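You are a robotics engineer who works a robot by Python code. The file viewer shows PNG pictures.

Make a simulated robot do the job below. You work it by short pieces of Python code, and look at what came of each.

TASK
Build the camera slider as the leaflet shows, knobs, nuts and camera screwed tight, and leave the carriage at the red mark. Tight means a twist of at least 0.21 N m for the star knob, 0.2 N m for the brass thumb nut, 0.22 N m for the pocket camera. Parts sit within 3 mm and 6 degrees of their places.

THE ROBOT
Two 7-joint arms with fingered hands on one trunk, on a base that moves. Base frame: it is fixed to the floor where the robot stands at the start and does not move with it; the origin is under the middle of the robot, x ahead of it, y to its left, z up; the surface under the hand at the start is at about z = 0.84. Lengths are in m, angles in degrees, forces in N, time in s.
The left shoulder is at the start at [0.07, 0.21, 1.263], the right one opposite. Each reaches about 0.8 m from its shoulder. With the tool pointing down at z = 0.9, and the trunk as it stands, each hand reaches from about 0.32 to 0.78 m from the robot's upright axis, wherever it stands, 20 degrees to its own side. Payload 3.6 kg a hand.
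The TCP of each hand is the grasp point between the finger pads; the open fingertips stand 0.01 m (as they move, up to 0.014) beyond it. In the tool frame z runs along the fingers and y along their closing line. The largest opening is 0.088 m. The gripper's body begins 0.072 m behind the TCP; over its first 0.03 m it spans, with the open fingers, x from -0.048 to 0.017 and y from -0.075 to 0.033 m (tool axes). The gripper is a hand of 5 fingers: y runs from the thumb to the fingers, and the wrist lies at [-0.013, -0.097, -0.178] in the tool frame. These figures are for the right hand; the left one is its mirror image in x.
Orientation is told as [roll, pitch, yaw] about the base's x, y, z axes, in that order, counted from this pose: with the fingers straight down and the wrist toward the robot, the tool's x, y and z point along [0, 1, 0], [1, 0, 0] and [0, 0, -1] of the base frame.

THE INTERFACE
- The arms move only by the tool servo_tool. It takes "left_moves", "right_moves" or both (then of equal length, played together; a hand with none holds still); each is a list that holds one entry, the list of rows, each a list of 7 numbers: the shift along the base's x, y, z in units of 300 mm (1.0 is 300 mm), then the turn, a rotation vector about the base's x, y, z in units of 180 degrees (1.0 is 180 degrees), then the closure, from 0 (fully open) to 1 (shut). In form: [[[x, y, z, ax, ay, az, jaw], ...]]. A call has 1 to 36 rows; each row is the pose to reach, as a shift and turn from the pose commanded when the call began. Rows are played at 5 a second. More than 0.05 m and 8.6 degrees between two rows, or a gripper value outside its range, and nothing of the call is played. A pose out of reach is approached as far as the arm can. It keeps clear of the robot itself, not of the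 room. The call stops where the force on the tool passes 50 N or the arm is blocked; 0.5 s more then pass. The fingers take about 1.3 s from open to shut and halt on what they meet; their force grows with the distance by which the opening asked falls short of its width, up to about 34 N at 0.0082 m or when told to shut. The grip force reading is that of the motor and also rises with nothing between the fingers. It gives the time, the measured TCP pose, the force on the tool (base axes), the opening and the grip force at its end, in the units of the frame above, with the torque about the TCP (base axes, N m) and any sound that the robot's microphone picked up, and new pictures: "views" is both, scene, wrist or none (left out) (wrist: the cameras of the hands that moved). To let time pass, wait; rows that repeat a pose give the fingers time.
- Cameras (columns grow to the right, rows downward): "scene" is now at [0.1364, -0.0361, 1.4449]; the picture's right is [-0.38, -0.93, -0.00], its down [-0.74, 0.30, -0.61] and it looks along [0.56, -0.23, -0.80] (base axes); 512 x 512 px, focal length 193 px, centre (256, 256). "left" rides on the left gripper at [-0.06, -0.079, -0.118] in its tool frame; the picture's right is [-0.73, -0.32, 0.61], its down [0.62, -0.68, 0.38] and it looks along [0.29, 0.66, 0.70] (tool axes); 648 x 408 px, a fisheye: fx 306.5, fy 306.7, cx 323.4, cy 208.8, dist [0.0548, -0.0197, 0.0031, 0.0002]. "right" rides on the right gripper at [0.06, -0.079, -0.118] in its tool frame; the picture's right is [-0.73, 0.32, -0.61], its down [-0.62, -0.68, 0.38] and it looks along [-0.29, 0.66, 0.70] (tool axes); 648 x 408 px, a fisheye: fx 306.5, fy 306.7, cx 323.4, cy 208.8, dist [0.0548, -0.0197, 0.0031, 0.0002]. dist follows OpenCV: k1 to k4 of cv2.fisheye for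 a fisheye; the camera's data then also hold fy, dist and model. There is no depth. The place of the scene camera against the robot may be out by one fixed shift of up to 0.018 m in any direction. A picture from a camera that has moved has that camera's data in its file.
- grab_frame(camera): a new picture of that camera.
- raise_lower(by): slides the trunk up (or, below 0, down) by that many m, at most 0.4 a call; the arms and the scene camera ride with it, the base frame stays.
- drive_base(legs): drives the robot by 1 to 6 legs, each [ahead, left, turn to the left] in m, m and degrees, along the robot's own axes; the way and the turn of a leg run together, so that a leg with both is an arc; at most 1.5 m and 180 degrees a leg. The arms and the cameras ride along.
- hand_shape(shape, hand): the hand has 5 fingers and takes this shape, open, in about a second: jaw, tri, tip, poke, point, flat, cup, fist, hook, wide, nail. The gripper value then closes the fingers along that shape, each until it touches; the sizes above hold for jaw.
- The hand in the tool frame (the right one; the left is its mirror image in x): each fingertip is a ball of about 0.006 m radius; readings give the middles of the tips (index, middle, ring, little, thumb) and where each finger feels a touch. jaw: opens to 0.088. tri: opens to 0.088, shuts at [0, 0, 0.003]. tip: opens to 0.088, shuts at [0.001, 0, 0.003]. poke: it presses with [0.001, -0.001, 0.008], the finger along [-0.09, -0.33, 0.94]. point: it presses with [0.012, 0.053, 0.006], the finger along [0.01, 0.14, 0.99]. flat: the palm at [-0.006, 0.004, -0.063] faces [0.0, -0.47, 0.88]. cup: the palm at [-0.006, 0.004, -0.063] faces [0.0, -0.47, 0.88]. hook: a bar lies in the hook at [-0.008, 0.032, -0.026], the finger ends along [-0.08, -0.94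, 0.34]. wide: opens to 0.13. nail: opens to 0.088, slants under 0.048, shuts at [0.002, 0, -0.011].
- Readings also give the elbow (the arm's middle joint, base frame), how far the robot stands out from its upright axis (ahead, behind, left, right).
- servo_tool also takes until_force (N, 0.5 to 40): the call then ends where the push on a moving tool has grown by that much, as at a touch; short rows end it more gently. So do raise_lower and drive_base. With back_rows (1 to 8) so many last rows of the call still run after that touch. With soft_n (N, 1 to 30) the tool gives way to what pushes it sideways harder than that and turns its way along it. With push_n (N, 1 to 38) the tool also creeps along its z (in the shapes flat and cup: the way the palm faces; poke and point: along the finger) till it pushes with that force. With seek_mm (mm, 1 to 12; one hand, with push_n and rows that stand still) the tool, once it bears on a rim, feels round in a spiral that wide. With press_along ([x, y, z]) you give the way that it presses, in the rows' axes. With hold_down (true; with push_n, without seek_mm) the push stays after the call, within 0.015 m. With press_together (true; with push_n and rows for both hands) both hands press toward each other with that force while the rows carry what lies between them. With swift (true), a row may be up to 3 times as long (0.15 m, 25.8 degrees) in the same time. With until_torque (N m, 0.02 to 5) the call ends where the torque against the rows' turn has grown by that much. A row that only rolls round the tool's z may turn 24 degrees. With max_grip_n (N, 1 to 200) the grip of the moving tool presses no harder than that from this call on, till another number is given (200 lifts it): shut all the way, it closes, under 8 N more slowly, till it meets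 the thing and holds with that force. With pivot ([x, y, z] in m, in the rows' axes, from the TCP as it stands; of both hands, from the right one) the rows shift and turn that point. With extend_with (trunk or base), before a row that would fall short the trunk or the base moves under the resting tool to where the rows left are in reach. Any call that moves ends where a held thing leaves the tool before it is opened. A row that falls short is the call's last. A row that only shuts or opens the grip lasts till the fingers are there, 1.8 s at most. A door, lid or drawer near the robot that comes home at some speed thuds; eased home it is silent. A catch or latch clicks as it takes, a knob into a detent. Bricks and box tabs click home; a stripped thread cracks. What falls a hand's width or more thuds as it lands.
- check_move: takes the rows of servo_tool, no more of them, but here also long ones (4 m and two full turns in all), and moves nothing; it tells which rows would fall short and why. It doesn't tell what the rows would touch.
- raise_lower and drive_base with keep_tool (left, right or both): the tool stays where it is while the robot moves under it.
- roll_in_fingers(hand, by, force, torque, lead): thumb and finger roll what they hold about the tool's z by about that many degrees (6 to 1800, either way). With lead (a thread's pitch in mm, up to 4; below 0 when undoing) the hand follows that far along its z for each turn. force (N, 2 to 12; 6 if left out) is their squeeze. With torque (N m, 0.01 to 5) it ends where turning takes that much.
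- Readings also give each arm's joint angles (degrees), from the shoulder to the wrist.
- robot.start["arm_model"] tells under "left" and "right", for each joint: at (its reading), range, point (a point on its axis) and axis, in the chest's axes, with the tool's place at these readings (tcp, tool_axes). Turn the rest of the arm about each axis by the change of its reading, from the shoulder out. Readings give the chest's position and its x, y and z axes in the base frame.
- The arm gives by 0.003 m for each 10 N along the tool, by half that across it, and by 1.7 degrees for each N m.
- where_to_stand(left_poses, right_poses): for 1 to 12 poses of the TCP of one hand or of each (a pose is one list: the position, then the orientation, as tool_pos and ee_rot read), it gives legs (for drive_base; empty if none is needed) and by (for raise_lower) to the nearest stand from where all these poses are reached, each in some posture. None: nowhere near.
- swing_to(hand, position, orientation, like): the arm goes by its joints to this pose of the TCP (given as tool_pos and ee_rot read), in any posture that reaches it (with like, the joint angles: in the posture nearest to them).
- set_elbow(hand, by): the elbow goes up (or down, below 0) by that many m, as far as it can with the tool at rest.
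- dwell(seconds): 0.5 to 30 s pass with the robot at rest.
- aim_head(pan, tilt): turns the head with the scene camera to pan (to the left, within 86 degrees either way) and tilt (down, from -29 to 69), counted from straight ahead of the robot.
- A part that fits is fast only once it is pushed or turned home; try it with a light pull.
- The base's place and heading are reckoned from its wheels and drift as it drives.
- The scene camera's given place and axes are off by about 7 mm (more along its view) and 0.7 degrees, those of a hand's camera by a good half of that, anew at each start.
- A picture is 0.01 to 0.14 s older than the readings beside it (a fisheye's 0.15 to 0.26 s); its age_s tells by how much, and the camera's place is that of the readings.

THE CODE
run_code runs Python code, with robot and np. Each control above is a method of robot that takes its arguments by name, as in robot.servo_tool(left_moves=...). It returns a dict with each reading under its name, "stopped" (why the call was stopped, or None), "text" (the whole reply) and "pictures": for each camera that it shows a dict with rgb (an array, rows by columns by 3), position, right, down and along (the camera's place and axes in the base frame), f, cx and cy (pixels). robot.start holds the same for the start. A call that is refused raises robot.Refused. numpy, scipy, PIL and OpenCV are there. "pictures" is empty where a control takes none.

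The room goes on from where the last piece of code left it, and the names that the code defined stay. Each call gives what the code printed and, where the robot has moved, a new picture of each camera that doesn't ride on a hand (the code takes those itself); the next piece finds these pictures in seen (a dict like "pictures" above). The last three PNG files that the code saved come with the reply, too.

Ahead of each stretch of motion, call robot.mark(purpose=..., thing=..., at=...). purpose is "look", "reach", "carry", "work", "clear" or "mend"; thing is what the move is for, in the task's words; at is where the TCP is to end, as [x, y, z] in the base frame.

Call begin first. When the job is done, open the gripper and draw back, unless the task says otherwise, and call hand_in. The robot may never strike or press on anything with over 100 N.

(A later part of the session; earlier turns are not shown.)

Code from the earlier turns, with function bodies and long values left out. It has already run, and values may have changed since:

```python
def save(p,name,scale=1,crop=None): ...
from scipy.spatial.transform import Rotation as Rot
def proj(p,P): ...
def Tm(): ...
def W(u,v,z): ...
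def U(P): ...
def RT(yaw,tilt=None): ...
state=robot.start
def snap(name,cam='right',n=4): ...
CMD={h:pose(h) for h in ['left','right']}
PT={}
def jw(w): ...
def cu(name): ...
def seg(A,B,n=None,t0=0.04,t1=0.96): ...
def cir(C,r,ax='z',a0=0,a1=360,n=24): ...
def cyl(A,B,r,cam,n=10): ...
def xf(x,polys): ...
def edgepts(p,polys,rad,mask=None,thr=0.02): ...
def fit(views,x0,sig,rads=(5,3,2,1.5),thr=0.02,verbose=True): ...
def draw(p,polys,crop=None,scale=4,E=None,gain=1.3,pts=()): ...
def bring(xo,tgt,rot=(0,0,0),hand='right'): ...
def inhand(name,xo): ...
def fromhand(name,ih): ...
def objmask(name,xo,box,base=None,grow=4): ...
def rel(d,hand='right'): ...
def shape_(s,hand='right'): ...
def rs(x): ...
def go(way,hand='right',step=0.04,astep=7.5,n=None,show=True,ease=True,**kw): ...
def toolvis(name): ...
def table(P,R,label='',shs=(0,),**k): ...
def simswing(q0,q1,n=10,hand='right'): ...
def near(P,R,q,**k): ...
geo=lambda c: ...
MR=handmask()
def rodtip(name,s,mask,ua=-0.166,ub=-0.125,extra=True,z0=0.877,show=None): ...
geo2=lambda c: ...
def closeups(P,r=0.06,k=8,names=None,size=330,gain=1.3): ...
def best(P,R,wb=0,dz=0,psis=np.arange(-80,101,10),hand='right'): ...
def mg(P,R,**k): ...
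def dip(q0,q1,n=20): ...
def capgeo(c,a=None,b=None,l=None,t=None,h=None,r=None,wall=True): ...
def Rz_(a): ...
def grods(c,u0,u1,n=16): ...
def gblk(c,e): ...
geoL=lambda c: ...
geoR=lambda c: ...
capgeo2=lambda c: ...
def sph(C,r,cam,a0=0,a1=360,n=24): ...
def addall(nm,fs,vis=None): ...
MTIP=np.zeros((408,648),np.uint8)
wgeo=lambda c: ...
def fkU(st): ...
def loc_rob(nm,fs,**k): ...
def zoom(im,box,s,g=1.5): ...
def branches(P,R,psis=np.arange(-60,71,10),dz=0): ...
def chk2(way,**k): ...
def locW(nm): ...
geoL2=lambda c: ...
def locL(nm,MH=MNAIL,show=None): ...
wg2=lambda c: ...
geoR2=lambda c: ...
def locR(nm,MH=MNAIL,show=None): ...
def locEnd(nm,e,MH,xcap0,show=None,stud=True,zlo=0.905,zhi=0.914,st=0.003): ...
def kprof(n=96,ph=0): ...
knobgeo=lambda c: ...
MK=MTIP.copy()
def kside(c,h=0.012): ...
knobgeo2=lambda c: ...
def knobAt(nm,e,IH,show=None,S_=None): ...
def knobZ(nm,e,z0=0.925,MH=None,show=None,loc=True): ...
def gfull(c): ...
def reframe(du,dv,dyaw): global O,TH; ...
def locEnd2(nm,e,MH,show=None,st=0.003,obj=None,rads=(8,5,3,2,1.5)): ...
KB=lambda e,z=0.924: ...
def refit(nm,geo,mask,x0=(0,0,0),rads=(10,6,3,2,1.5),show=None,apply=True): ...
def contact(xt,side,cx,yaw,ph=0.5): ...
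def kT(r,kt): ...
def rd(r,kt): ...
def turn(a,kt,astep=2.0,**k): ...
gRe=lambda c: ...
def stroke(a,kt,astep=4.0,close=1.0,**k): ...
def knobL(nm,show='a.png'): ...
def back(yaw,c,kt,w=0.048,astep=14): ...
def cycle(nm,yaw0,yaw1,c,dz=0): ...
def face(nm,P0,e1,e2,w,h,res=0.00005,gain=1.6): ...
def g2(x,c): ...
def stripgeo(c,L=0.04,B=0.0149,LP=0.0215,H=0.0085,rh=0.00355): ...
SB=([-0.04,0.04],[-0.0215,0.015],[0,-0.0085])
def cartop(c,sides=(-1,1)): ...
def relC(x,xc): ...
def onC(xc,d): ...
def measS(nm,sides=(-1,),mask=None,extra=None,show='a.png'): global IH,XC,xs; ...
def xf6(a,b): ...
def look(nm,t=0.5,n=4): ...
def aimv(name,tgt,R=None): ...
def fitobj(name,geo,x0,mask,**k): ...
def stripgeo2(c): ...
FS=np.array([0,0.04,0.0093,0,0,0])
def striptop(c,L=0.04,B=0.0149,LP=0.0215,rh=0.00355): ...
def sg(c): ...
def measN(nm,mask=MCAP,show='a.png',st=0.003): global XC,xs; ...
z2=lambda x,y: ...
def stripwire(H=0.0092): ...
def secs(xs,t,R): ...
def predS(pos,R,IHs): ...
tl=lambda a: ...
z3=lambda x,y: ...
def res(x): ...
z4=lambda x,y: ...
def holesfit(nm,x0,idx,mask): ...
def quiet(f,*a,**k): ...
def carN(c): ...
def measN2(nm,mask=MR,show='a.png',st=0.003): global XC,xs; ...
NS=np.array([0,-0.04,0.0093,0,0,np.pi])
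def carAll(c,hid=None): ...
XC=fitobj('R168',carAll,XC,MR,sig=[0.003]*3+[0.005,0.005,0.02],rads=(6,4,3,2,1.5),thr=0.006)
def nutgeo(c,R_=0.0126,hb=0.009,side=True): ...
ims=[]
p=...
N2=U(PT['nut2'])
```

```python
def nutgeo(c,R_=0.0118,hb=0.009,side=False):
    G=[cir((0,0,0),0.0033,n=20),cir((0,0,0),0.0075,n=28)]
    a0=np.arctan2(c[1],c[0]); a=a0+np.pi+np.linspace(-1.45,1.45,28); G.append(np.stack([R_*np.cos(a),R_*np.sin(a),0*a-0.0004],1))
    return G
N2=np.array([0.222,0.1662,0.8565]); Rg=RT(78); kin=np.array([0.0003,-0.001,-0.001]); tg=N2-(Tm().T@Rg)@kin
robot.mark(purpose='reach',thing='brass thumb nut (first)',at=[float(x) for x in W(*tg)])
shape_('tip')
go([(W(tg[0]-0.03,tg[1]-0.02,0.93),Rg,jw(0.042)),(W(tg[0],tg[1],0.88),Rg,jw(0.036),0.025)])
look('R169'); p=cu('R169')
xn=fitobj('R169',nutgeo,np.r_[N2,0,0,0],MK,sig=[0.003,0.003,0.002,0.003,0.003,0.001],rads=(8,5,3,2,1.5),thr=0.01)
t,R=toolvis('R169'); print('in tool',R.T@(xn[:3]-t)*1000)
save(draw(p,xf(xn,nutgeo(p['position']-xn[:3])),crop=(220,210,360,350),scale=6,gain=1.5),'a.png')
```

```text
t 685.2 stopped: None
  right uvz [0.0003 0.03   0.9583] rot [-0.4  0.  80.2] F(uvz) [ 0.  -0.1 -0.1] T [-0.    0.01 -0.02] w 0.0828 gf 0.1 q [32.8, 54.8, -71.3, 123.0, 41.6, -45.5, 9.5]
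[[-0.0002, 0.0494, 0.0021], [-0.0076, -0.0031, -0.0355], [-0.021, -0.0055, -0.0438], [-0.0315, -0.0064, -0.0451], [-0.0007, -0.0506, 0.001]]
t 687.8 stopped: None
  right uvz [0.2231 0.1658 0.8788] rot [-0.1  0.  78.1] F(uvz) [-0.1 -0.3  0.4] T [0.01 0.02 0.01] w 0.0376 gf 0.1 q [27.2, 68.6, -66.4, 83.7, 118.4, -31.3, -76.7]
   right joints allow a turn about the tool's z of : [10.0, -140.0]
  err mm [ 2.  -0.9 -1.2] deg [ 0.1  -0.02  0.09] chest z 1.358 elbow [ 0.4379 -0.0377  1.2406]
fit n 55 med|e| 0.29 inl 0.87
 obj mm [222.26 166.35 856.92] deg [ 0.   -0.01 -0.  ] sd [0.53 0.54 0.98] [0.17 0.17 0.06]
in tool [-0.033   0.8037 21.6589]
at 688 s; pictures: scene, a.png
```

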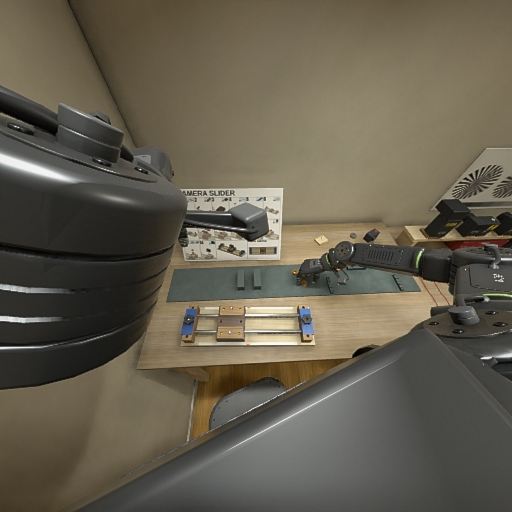

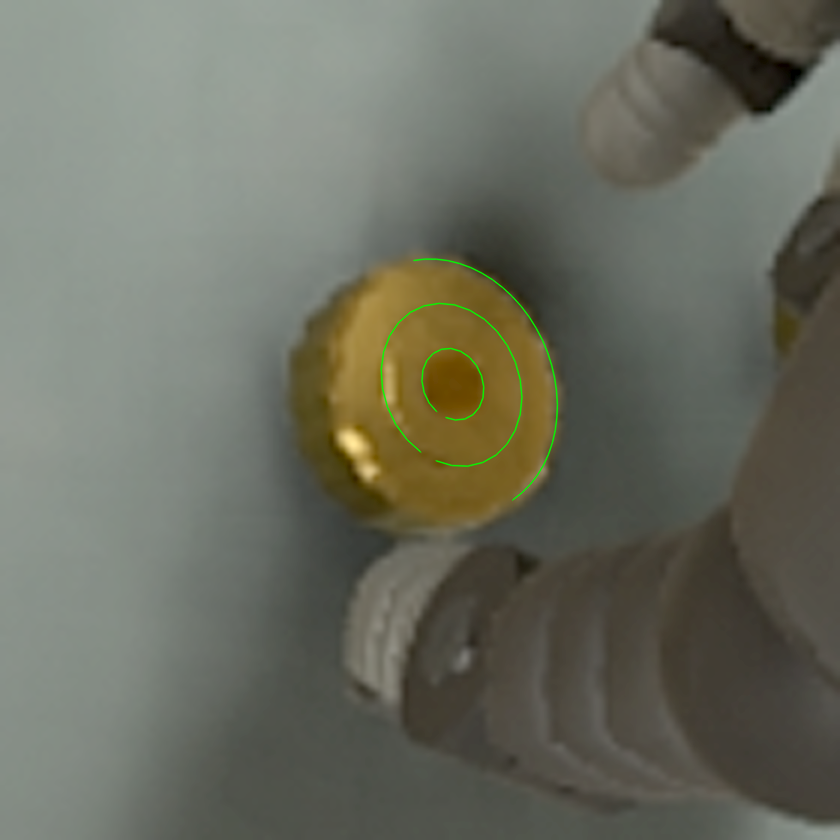

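```python
pos=CMD['right'][0]+CMD['right'][1]@np.array([0.0004,0.0008,0.0215])
go([(pos+[0,0,0.006],None,jw(0.034),0.01)],show=False)
r=go([(pos+[0,0,-0.004],None,None,0.002)],until_force=2.0)
look('R170'); p=cu('R170'); t,R=toolvis('R170')
x0=np.r_[t+R@np.array([0,-0.001,-0.0018]),0,0,0]
xn=fitobj('R170',nutgeo,x0,MK,sig=[0.003,0.003,0.0007,0.003,0.003,0.001],rads=(6,4,3,2,1.5),thr=0.01)
print('in tool',R.T@(xn[:3]-t)*1000,state['right_fingertips'],state.get('right_touch'))
def nutdraw(nm,xn,name='a.png',extra=()):
    p=cu(nm); G=xf(xn,nutgeo(Rot.from_rotvec(xn[3:]).inv().apply(p['position']-xn[:3]))+[cir((0,0,-0.009),0.012,n=40)])+list(extra)
    save(np.hstack([draw(p,G,crop=(260,215,360,315),scale=7,gain=1.8),draw(p,[np.zeros((2,3))],crop=(260,215,360,315),scale=7,gain=1.8)]),name)
nutdraw('R170',xn)
```

```text
t 690.9 stopped: stopped in row 5 (right hand): the force on the tool changed by as much as was asked; the commanded pose now lies on the row's line, as far along as the tool got
  right uvz [0.2217 0.1664 0.8567] rot [-0.1  0.  78.1] F(uvz) [ 0.4  0.6 -0.1] T [-0.02  0.02 -0.01] w 0.0361 gf 0.1 q [26.9, 65.4, -67.5, 79.0, 121.1, -30.8, -81.2]
   right_touch : [[0.0022, 0.0258, 0.0103], None, None, None, None]
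   right joints allow a turn about the tool's z of : [20.0, -130.0]
   stopped in row 5 (right hand) : the force on the tool changed by as much as was asked; the commanded pose now lies on the row's line, as far along as the tool got
  (CMD reset to measured)
  err mm [ 1.5 -0.1  2.2] deg [ 0.1  -0.02  0.09] chest z 1.3581 elbow [ 0.4289 -0.0372  1.2282]
fit n 52 med|e| 0.30 inl 0.83
 obj mm [221.82 165.92 859.07] deg [-0.03 -0.02 -0.  ] sd [0.34 0.39 0.56] [0.17 0.17 0.06]
in tool [ 0.1449 -0.2195 -1.6232] [[0.0004, 0.0236, 0.0047], [-0.0079, -0.0029, -0.0387], [-0.0207, -0.0064, -0.0458], [-0.031, -0.0073, -0.052], [0.0007, -0.0246, 0.0031]] [[0.002, 0.0261, 0.0098], None, None, None, None]
at 691 s; pictures: scene, a.png
```

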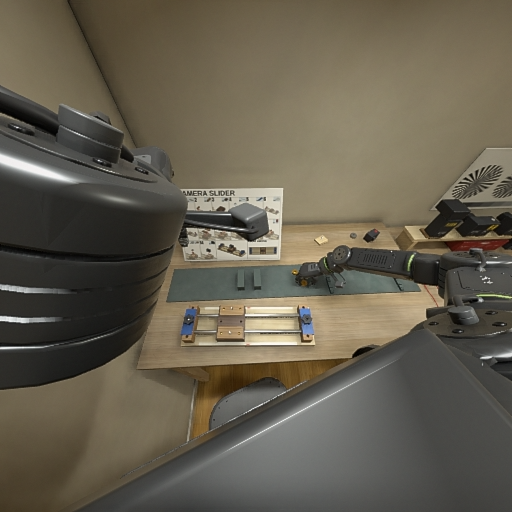

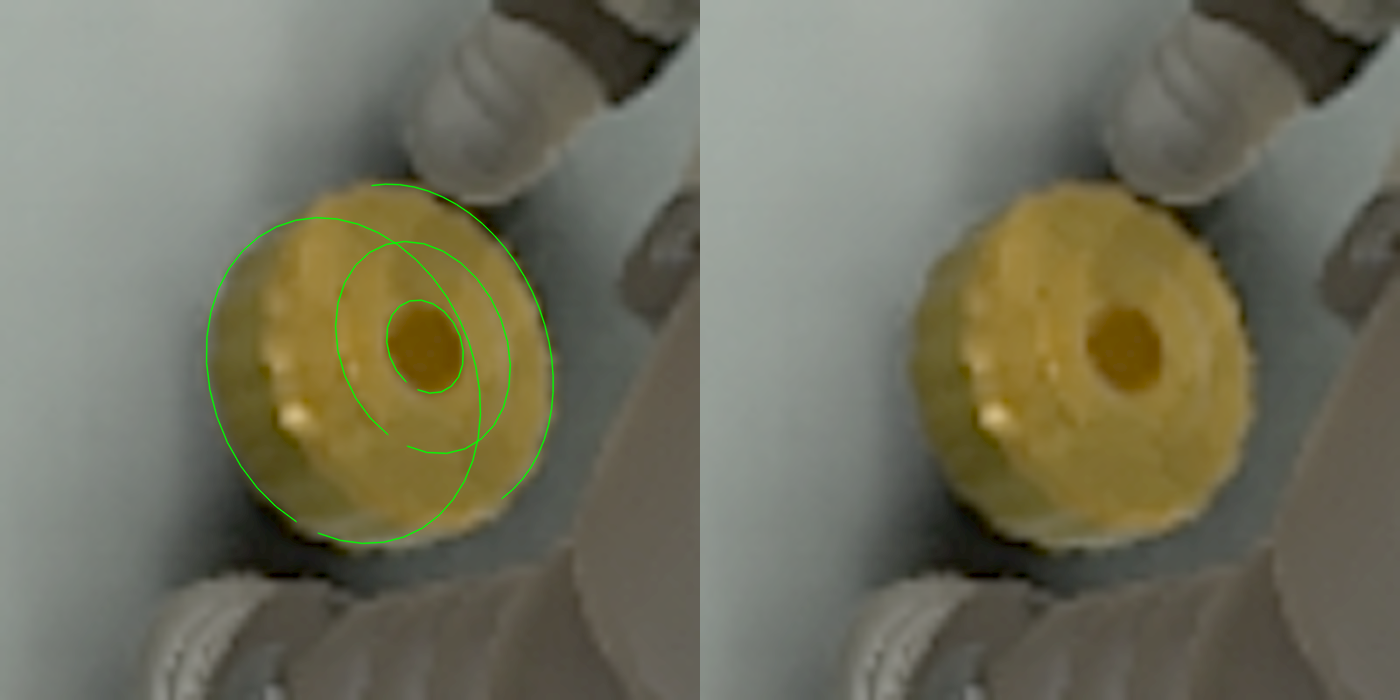

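```python
go([(rel([0,0,0.0006]),None,jw(0.032))],show=False,ease=False); r=go([(None,None,1.0)],max_grip_n=6); print(r['right_fingertips'])
snap('R171',n=2)
def nutgeo(c):
    G=[cir((0,0,0),0.0032,n=20)]
    a0=np.arctan2(c[1],c[0]); a=a0+np.pi+np.linspace(-1.45,1.45,28); G.append(np.stack([0.0119*np.cos(a),0.0119*np.sin(a),0*a-0.0004],1))
    a=a0+np.linspace(-1.3,1.3,24); G.append(np.stack([0.0119*np.cos(a),0.0119*np.sin(a),0*a-0.0083],1))
    return G
xn=fitobj('R171',nutgeo,xn,MK,sig=[0.002,0.002,0.0003,0.02,0.02,0.001],rads=(5,3,2,1.5),thr=0.01); t,R=toolvis('R171'); print('in tool',R.T@(xn[:3]-t)*1000); IH=inhand('R171',xn)
nutdraw('R171',xn,'b.png')
pos,Rc=bring(np.r_[xn[:3],0,0,0],onC(XC,[0,0.04,0.042]),rot=(0,0,12))
robot.mark(purpose='carry',thing='brass thumb nut (first)',at=[float(x) for x in pos-[0,0,0.018]])
go([(rel([0,0,0.012]),None,None,0.008),(rel([-0.03,-0.015,0.075]),None,None,0.03),(pos+Tm()@np.array([0.04,0.015,0.008]),Rc,None),(pos,Rc,None,0.025)])
look('R172',0.6); p=cu('R172'); xn=fromhand('R172',IH)
save(draw(p,xf(xn,nutgeo(p['position']-xn[:3]))+xf(XC,carAll([0,0,0.1]))+xf(xf6(XC,NS),striptop(0))+xf(xf6(XC,FS),striptop(0)),crop=(60,100,420,408),scale=3.2,gain=1.5),'a.png')
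```

```text
t 693.6 stopped: None
  right uvz [0.2218 0.167  0.856 ] rot [-0.2  0.  78.1] F(uvz) [-0.1  0.3 -0.3] T [-0.02 -0.02  0.03] w 0.0171 gf 6.3 q [27.0, 65.7, -67.7, 79.5, 120.8, -30.6, -80.7]
   left_mean force : [-0.24, -0.03, -0.04]
   right_mean force : [0.06, 0.17, 0.02]
   right_touch : [[-0.0013, 0.0101, 0.0037], None, None, None, [-0.0014, -0.0121, 0.0027]]
   right joints allow a turn about the tool's z of : [20.0, -130.0]
  err mm [ 0.1  0.7 -1.3] deg [ 0.1  -0.02 -0.  ] chest z 1.3582 elbow [ 0.4285 -0.0363  1.2296]
[[0.0007, 0.0142, 0.0044], [-0.0063, -0.0033, -0.0441], [-0.0216, -0.0061, -0.0501], [-0.0298, -0.0061, -0.056], [0.0001, -0.0182, 0.0037]]
fit n 31 med|e| 0.52 inl 0.61
 obj mm [221.56 164.54 859.07] deg [0.14 0.18 0.  ] sd [0.21 0.21 0.29] [1.01 1.09 0.06]
in tool [ 1.0785 -0.1282 -2.0309]
t 697.0 stopped: None
  right uvz [-0.0547  0.0434  0.9376] rot [-0.1  0.1 90.2] F(uvz) [ 0.2  0.6 -0.4] T [-0.   -0.02  0.02] w 0.0164 gf 6.3 q [40.5, 43.7, -76.7, 109.7, 52.7, -44.3, -5.3]
   right_touch : [[-0.001, 0.0088, 0.0034], None, None, None, [-0.0005, -0.0137, 0.0027]]
   right joints allow a turn about the tool's z of : [60.0, -190.0]
  err mm [ 0.  -0.8  0.7] deg [ 0.  -0.1  0.1] chest z 1.3598 elbow [0.3273 0.0136 1.1801]
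at 698 s; pictures: scene, b.png, a.png
```

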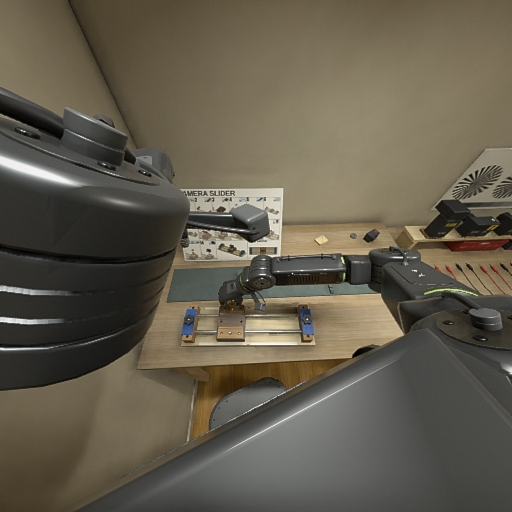

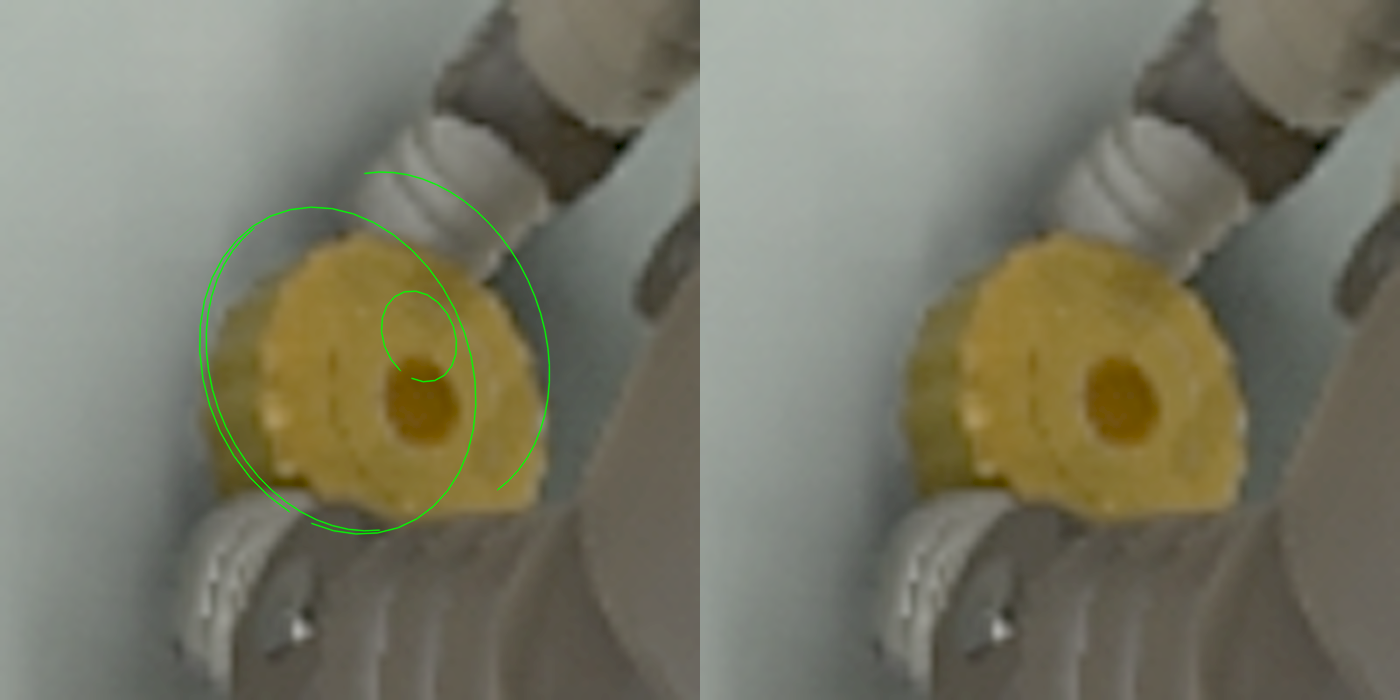

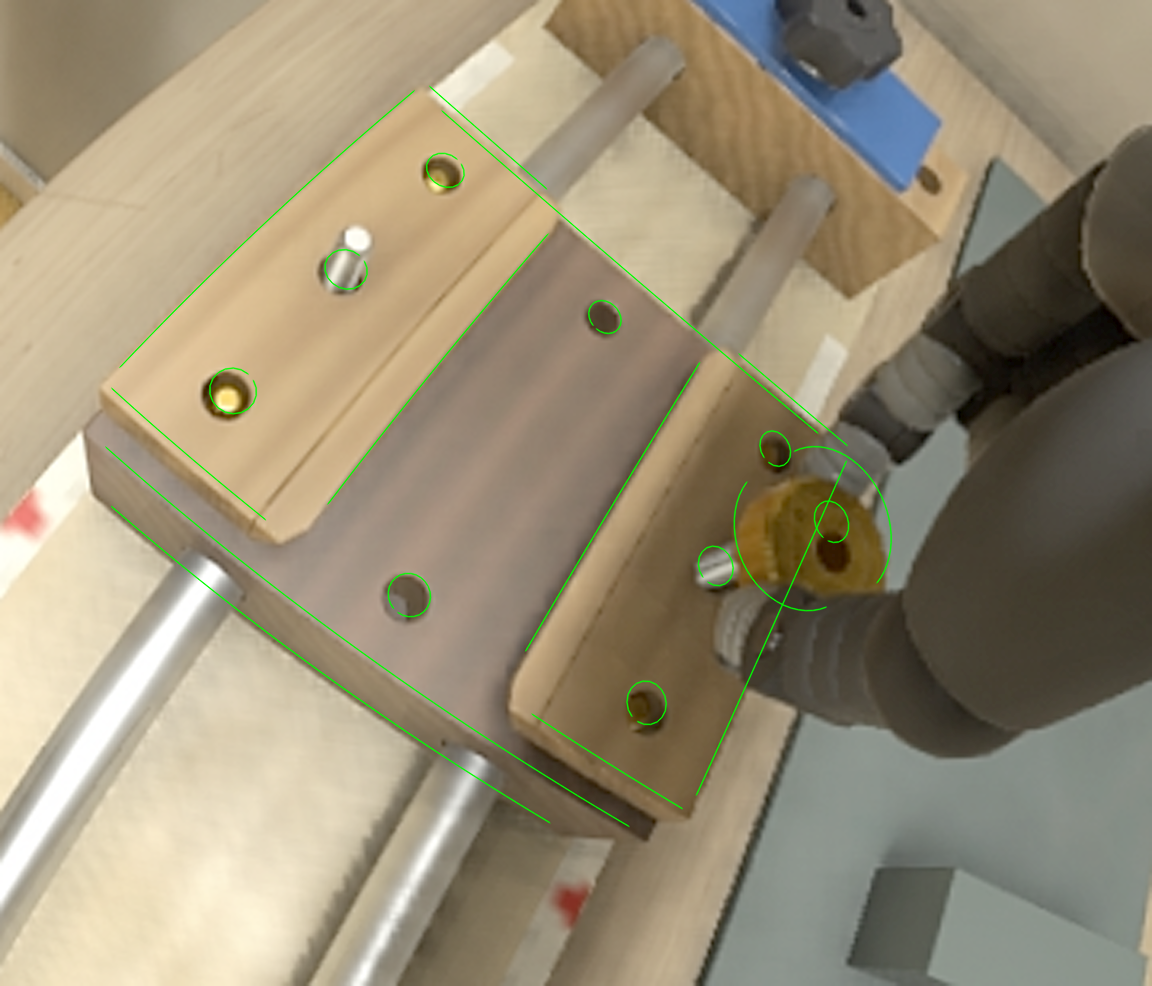

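```python
NB=([-0.0125,0.0125],[-0.0125,0.0125],[0,-0.012])
def fitnut(nm,k0=(-0.0007,-0.003,-0.002),sz=0.0003,mask=None,rads=(4,3,2,1.5)):
    t,R=toolvis(nm); best_=None; mask=MK if mask is None else mask
    for dx in(-0.0015,0,0.0015):
        for dy in(-0.0015,0,0.0015):
            x0=np.r_[t+R@(np.array(k0)+[dx,dy,0]),0,0,0]; p=cu(nm); G=xf(x0,nutgeo(p['position']-x0[:3])); Q,N,ok=edgepts(p,G,2,mask,0.01); e=np.abs(((proj(p,np.concatenate(G))-Q)*N).sum(1)); sc=(ok&(e<1.2)).sum()
            if best_ is None or sc>best_[0]: best_=(sc,x0)
    x=fitobj(nm,nutgeo,best_[1],mask,sig=[0.002,0.002,sz,0.03,0.03,0.001],rads=rads,thr=0.008); print(' nut in tool',(R.T@(x[:3]-t)*1000).round(2)); return x
SO={'n':np.array([0.0005,-0.04,0.0095,0,0,np.pi]),'f':np.array([0.0,0.0403,0.0095,0,0,0])}
def measC(nm,mask,hide=(),st=0.003,show=None,holes=(-1,1),rads=(6,4,3,2,1.5),studs=()):
    global XC
    p=cu(nm); c=p['position']; c0=Rot.from_rotvec(XC[3:]).inv().apply(c-XC[:3]); M=mask
    for xo,box in hide: M=objmask(nm,xo,box,M,2)
    M2=M
    for k in'nf': M2=objmask(nm,xf6(XC,SO[k]),SB,M2,2)
    a=0.045;b=0.055;h=0.0357
    G0=[seg((-a,-0.02,0),(-a,0.02,0),14),seg((a,-b,0),(a,b,0),30)]+[cir((s*0.033,0,0),0.00345,n=24) for s in holes]
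    if c0[0]>a+0.015: G0+=[seg((a,-b,-h),(a,b,-h),30)]
    if c0[1]<-b-0.015: G0+=[seg((-a,-b,-h),(a,-b,-h),30),seg((-a,-b,0),(-a,-b,-h),10)]
    if c0[0]<-a-0.015: G0+=[seg((-a,-b,-h),(-a,b,-h),30)]
    st_=striptop(0); st_=st_[:5]+st_[6:]
    gA=lambda x,c:xf(x[:6],G0)
    def gB(x,c): return xf(xf6(x[:6],SO['n']+np.r_[x[6:8],0,0,0,x[8]]),st_)+xf(xf6(x[:6],SO['f']+np.r_[x[9:11],0,0,0,x[11]]),st_)+xf(x[:6],[cir((0,s*0.04,0.021),0.0021,n=12) for s in studs])
    x,sd,E=fit([(lambda x:p,gA,M2),(lambda x:p,gB,M)],np.r_[XC,np.zeros(6)],[st]*3+[0.006,0.006,0.02]+[0.0004,0.0004,0.008]*2,rads=rads,thr=0.006); XC=x[:6]
    print(' car',(XC[:3]*1000).round(2),np.degrees(XC[3:]).round(2),'sd',(sd[:3]*1000).round(2),'strips',(x[[6,7,9,10]]*1000).round(2))
    if show: save(draw(p,gA(x,c)+gB(x,c),E=[np.concatenate(a) for a in zip(*E)],crop=(60,100,420,408),scale=3.2,gain=1.5),show)
    return XC
xn=fitnut('R171'); xn=fitnut('R172'); 
measC('R172',MK,[(xn,NB)],show='b.png',studs=(-1,)); print('nut rel',relC(xn,XC),'bottom',relC(xf6(xn,np.r_[0,0,-0.012,0,0,0]),XC)[:3])
stud=lambda s:xf(XC,[cir((0,s*0.04,0.021),0.002)]+cyl((0,s*0.04,0.0095),(0,s*0.04,0.02),0.003,np.array([0.08,-0.02+0.0,0.15]),6))
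nutdraw('R172',xn,'a.png',stud(1))
```

```text
fit n 49 med|e| 0.21 inl 0.96
 obj mm [226.07 165.61 859.03] deg [-1.98 -1.86  0.  ] sd [0.19 0.18 0.28] [0.92 0.97 0.06]
 nut in tool [-0.9  -4.32 -1.98]
fit n 49 med|e| 0.32 inl 0.84
 obj mm [-49.42  44.89 939.43] deg [-3.22 -4.58  0.  ] sd [0.2  0.16 0.28] [1.   0.83 0.06]
 nut in tool [-1.01 -4.41 -1.95]
fit n 312 med|e| 0.15 inl 0.95
 car [-54.19   2.21 896.46] [-0.03  0.02 -0.94] sd [0.05 0.07 0.13] strips [0.07 0.14 0.56 0.41]
nut rel [ 4.0554 42.7348 42.9864 -3.15   -4.6194  0.9348] bottom [ 5.0267 42.084  31.0435]
at 698 s; pictures: b.png, a.png
```

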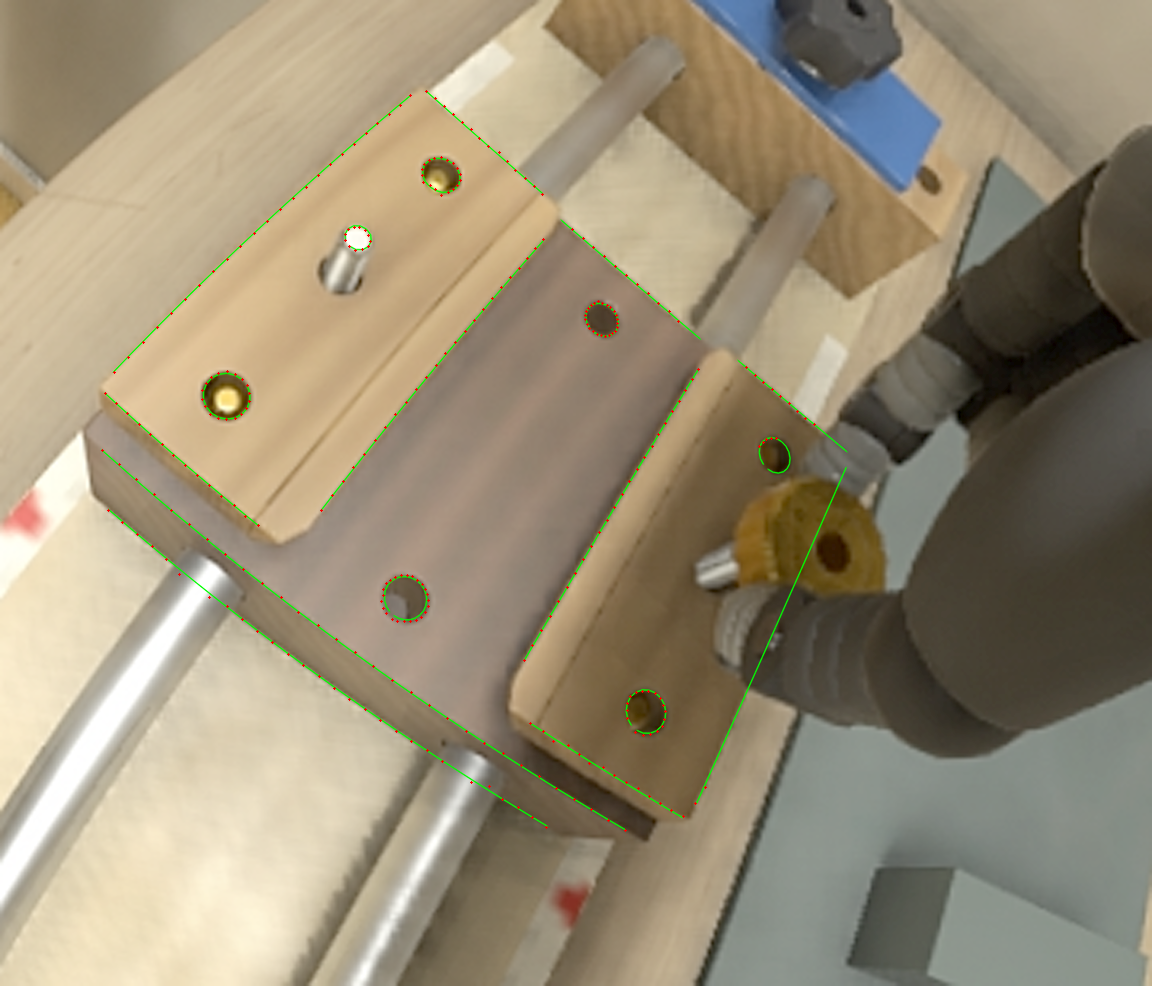

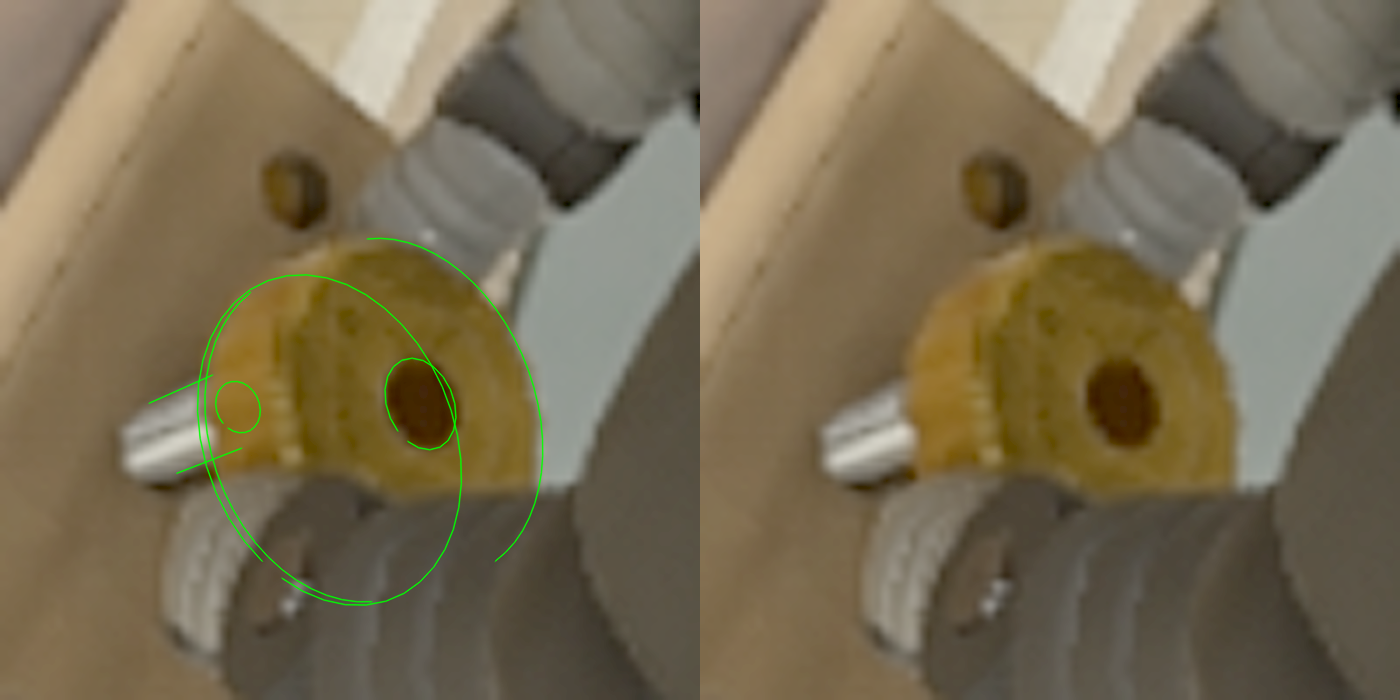

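```python
d=Rot.from_rotvec([0,0,XC[5]]).apply([-0.0046,-0.0024,-0.0075])
go([(rel(d),None,None,0.005)],show=False); look('R173',0.6)
def measNut(nm,s,k0):
    global xn
    xn=fitnut(nm,k0); measC(nm,MK,[(xn,NB)],studs=(-s,) if s>0 else (),show='b.png'); print('nut rel',relC(xn,XC),'bottom',relC(xf6(xn,np.r_[0,0,-0.012,0,0,0]),XC)[:3]); nutdraw(nm,xn,'a.png',stud(s))
measNut('R173',1,(-0.001,-0.0044,-0.002))
```

```text
fit n 48 med|e| 0.26 inl 0.96
 obj mm [-55.32  42.22 933.19] deg [-3.31 -4.81  0.  ] sd [0.21 0.15 0.28] [0.95 0.82 0.06]
 nut in tool [-1.47 -4.31 -1.92]
fit n 302 med|e| 0.16 inl 0.93
 car [-55.16   2.08 897.41] [ 0.06  0.05 -0.82] sd [0.05 0.07 0.13] strips [0.04 0.12 0.49 0.45]
nut rel [-0.7764 40.1788 35.7434 -3.3376 -4.8923  0.8196] bottom [ 0.2514 39.4884 23.8075]
at 699 s; pictures: scene, b.png, a.png
```

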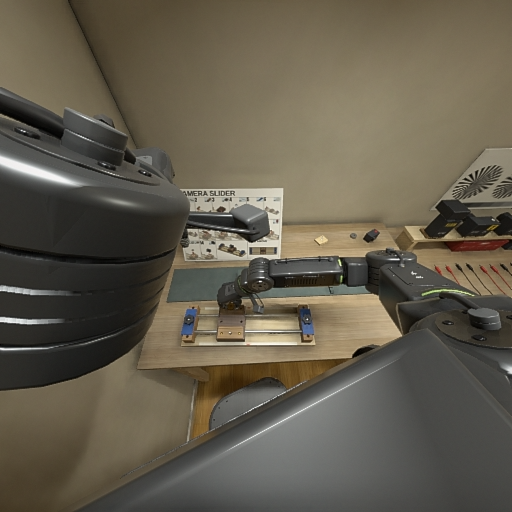

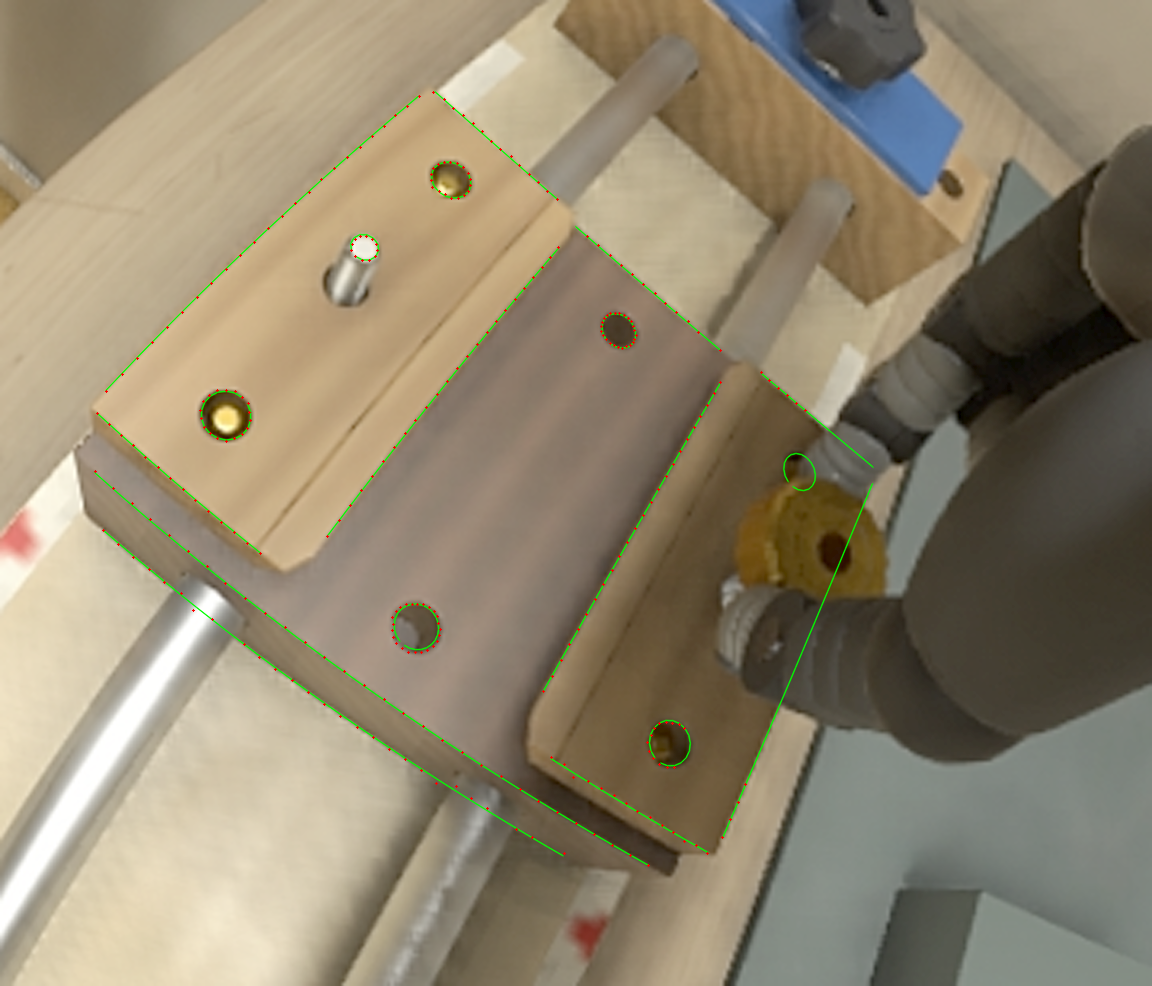

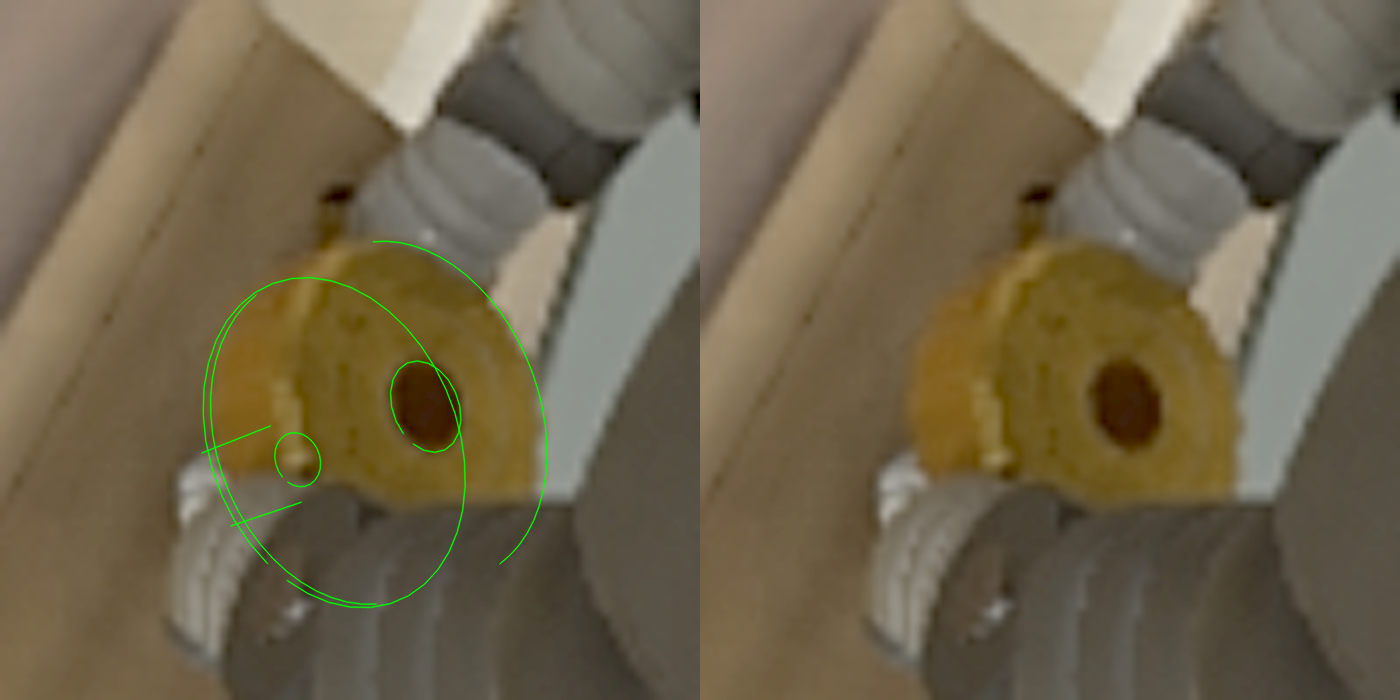

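```python
r=go([(rel([0,0.0002,-0.014]),None,None,0.0018)],until_force=2.5)
look('R174'); measNut('R174',1,(-0.0014,-0.0043,-0.002))
```

```text
t 700.3 stopped: stopped in row 4 (right hand): the force on the tool changed by as much as was asked; the commanded pose now lies on the row's line, as far along as the tool got
  right uvz [-0.059   0.0417  0.9279] rot [-0.1  0.1 90.2] F(uvz) [-0.4  0.2  1.6] T [ 0.01 -0.05  0.  ] w 0.0164 gf 6.3 q [39.8, 42.1, -77.0, 108.0, 51.7, -43.7, -5.3]
   right_touch : [[-0.0016, 0.0104, 0.0024], None, None, None, [-0.0009, -0.0131, 0.0026]]
   right joints allow a turn about the tool's z of : [90.0, -190.0]
   stopped in row 4 (right hand) : the force on the tool changed by as much as was asked; the commanded pose now lies on the row's line, as far along as the tool got
  (CMD reset to measured)
  err mm [ 0.4 -0.3 12.5] deg [ 0.  -0.1  0.1] chest z 1.3597 elbow [0.3195 0.0111 1.1743]
fit n 44 med|e| 0.25 inl 0.86
 obj mm [-54.74  43.3  930.38] deg [-3.66 -4.22  0.  ] sd [0.22 0.15 0.28] [1.02 0.89 0.06]
 nut in tool [-2.37 -3.93 -1.91]
fit n 298 med|e| 0.16 inl 0.93
 car [-53.79   2.14 896.53] [ 0.14  0.08 -0.87] sd [0.05 0.07 0.12] strips [0.04 0.08 0.61 0.37]
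nut rel [-1.6166 41.2188 33.7449 -3.7646 -4.3258  0.8738] bottom [-0.7062 40.4386 21.8049]
at 701 s; pictures: scene, b.png, a.png
```

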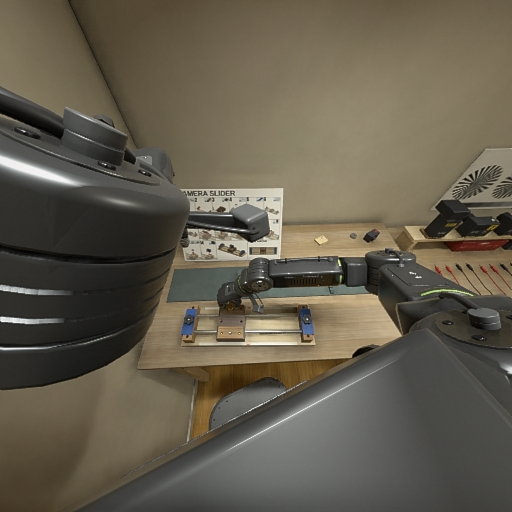

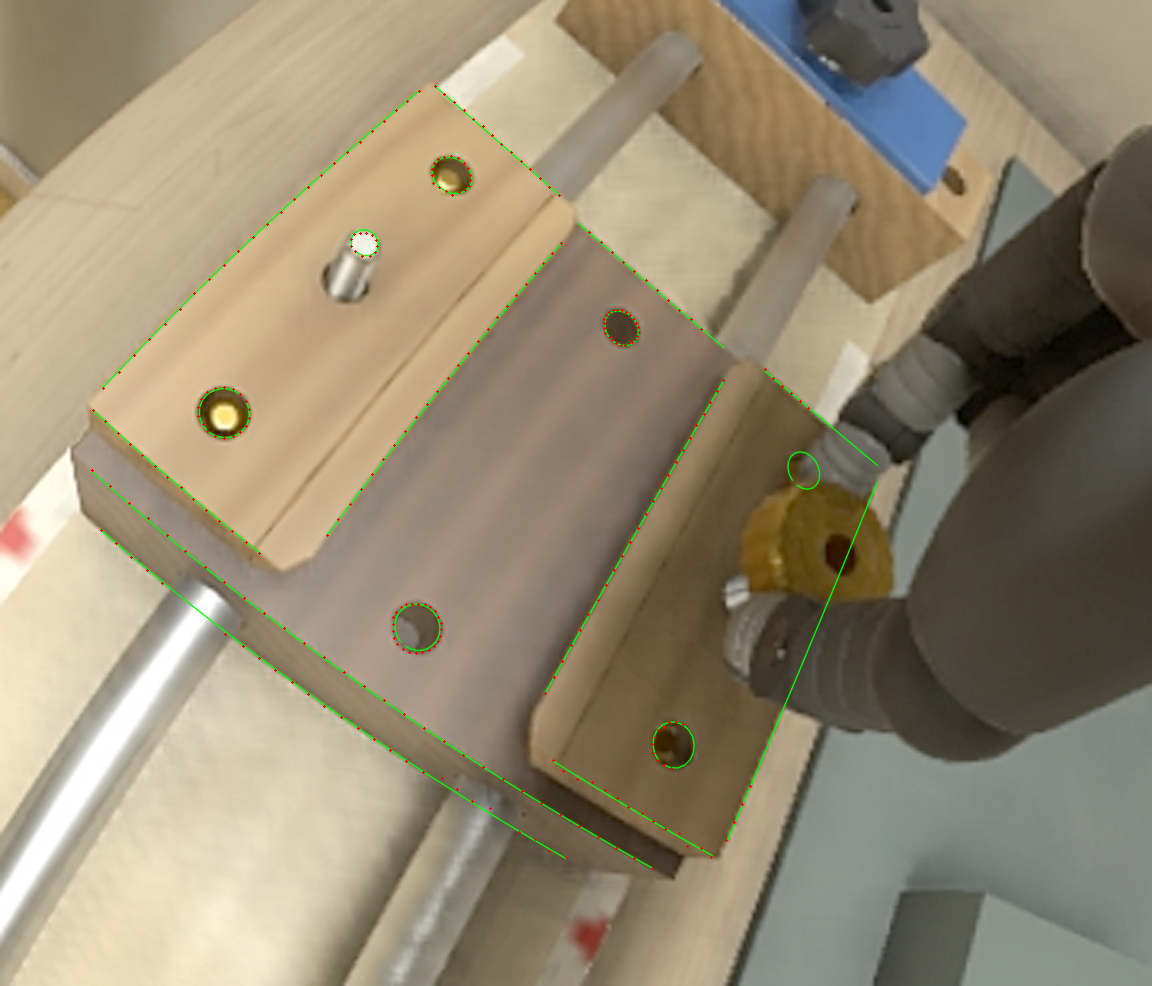

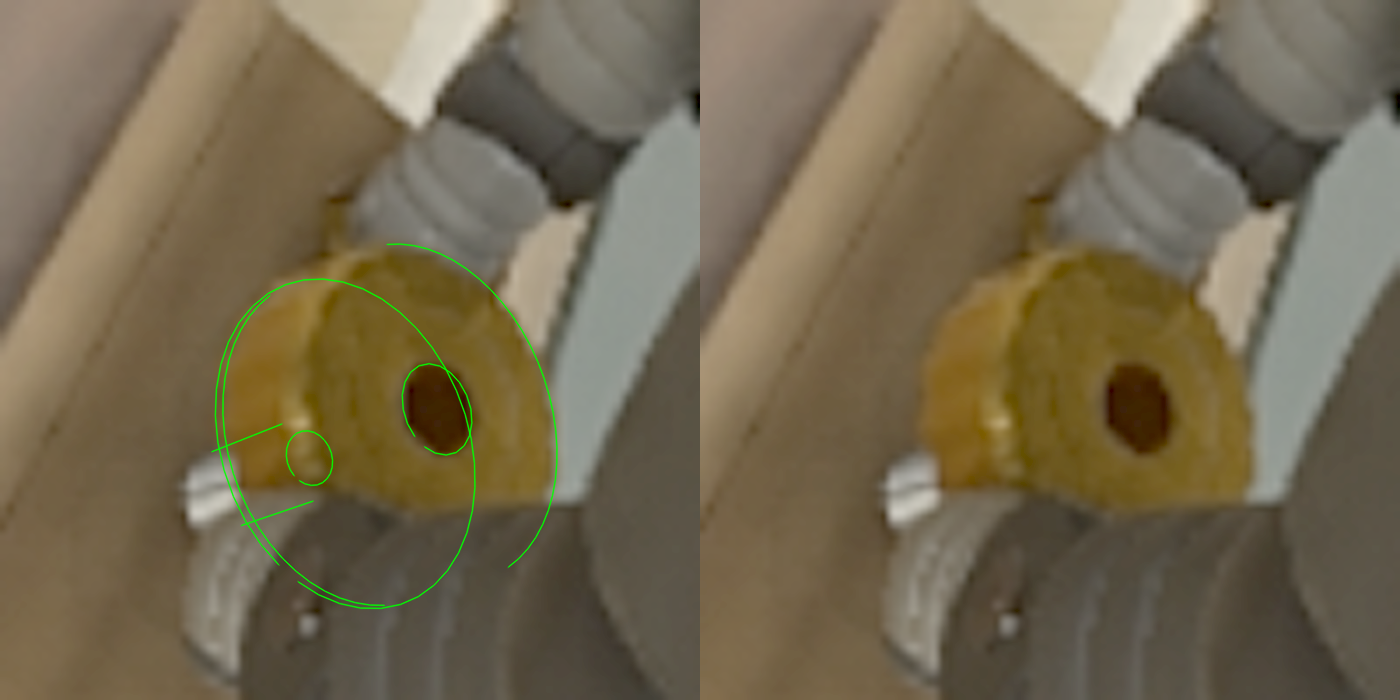

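```python
go([(rel([0.0002,0,0.0012]),None,None),(rel([0.0012,-0.0007,0.0012]),None,None)],show=False)
r=go([(rel([0,0,-0.012]),None,None,0.0015)],until_force=2.5)
look('R175'); measNut('R175',1,(-0.002,-0.004,-0.002))
```

```text
t 704.1 stopped: stopped in row 8 (right hand): the force on the tool changed by as much as was asked; the commanded pose now lies on the row's line, as far along as the tool got
  right uvz [-0.0577  0.0416  0.9216] rot [-0.1  0.1 90.2] F(uvz) [-0.  -0.5  1. ] T [ 0.04  0.01 -0.01] w 0.0166 gf 5.8 q [39.1, 42.0, -77.2, 107.1, 51.4, -42.8, -5.9]
   right_touch : [[-0.0006, 0.0095, 0.0038], None, None, None, [-0.0003, -0.0134, 0.0032]]
   right joints allow a turn about the tool's z of : [90.0, -190.0]
   stopped in row 8 (right hand) : the force on the tool changed by as much as was asked; the commanded pose now lies on the row's line, as far along as the tool got
  (CMD reset to measured)
  err mm [0.  0.5 4.5] deg [0. 0. 0.] chest z 1.3597 elbow [0.3197 0.0111 1.1734]
fit n 46 med|e| 0.24 inl 0.76
 obj mm [-54.29  42.71 923.77] deg [-1.29 -1.74  0.  ] sd [0.21 0.16 0.28] [1.09 0.93 0.06]
 nut in tool [-2.23 -3.97 -2.01]
fit n 281 med|e| 0.17 inl 0.88
 car [-55.51   3.19 896.78] [ 0.23 -0.03 -0.64] sd [0.05 0.08 0.13] strips [-0.    0.33  0.96  0.46]
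nut rel [ 0.7978 39.6411 26.8259 -1.5102 -1.7207  0.6409] bottom [ 1.1598 39.3269 14.8355]
at 705 s; pictures: scene, b.png, a.png
```

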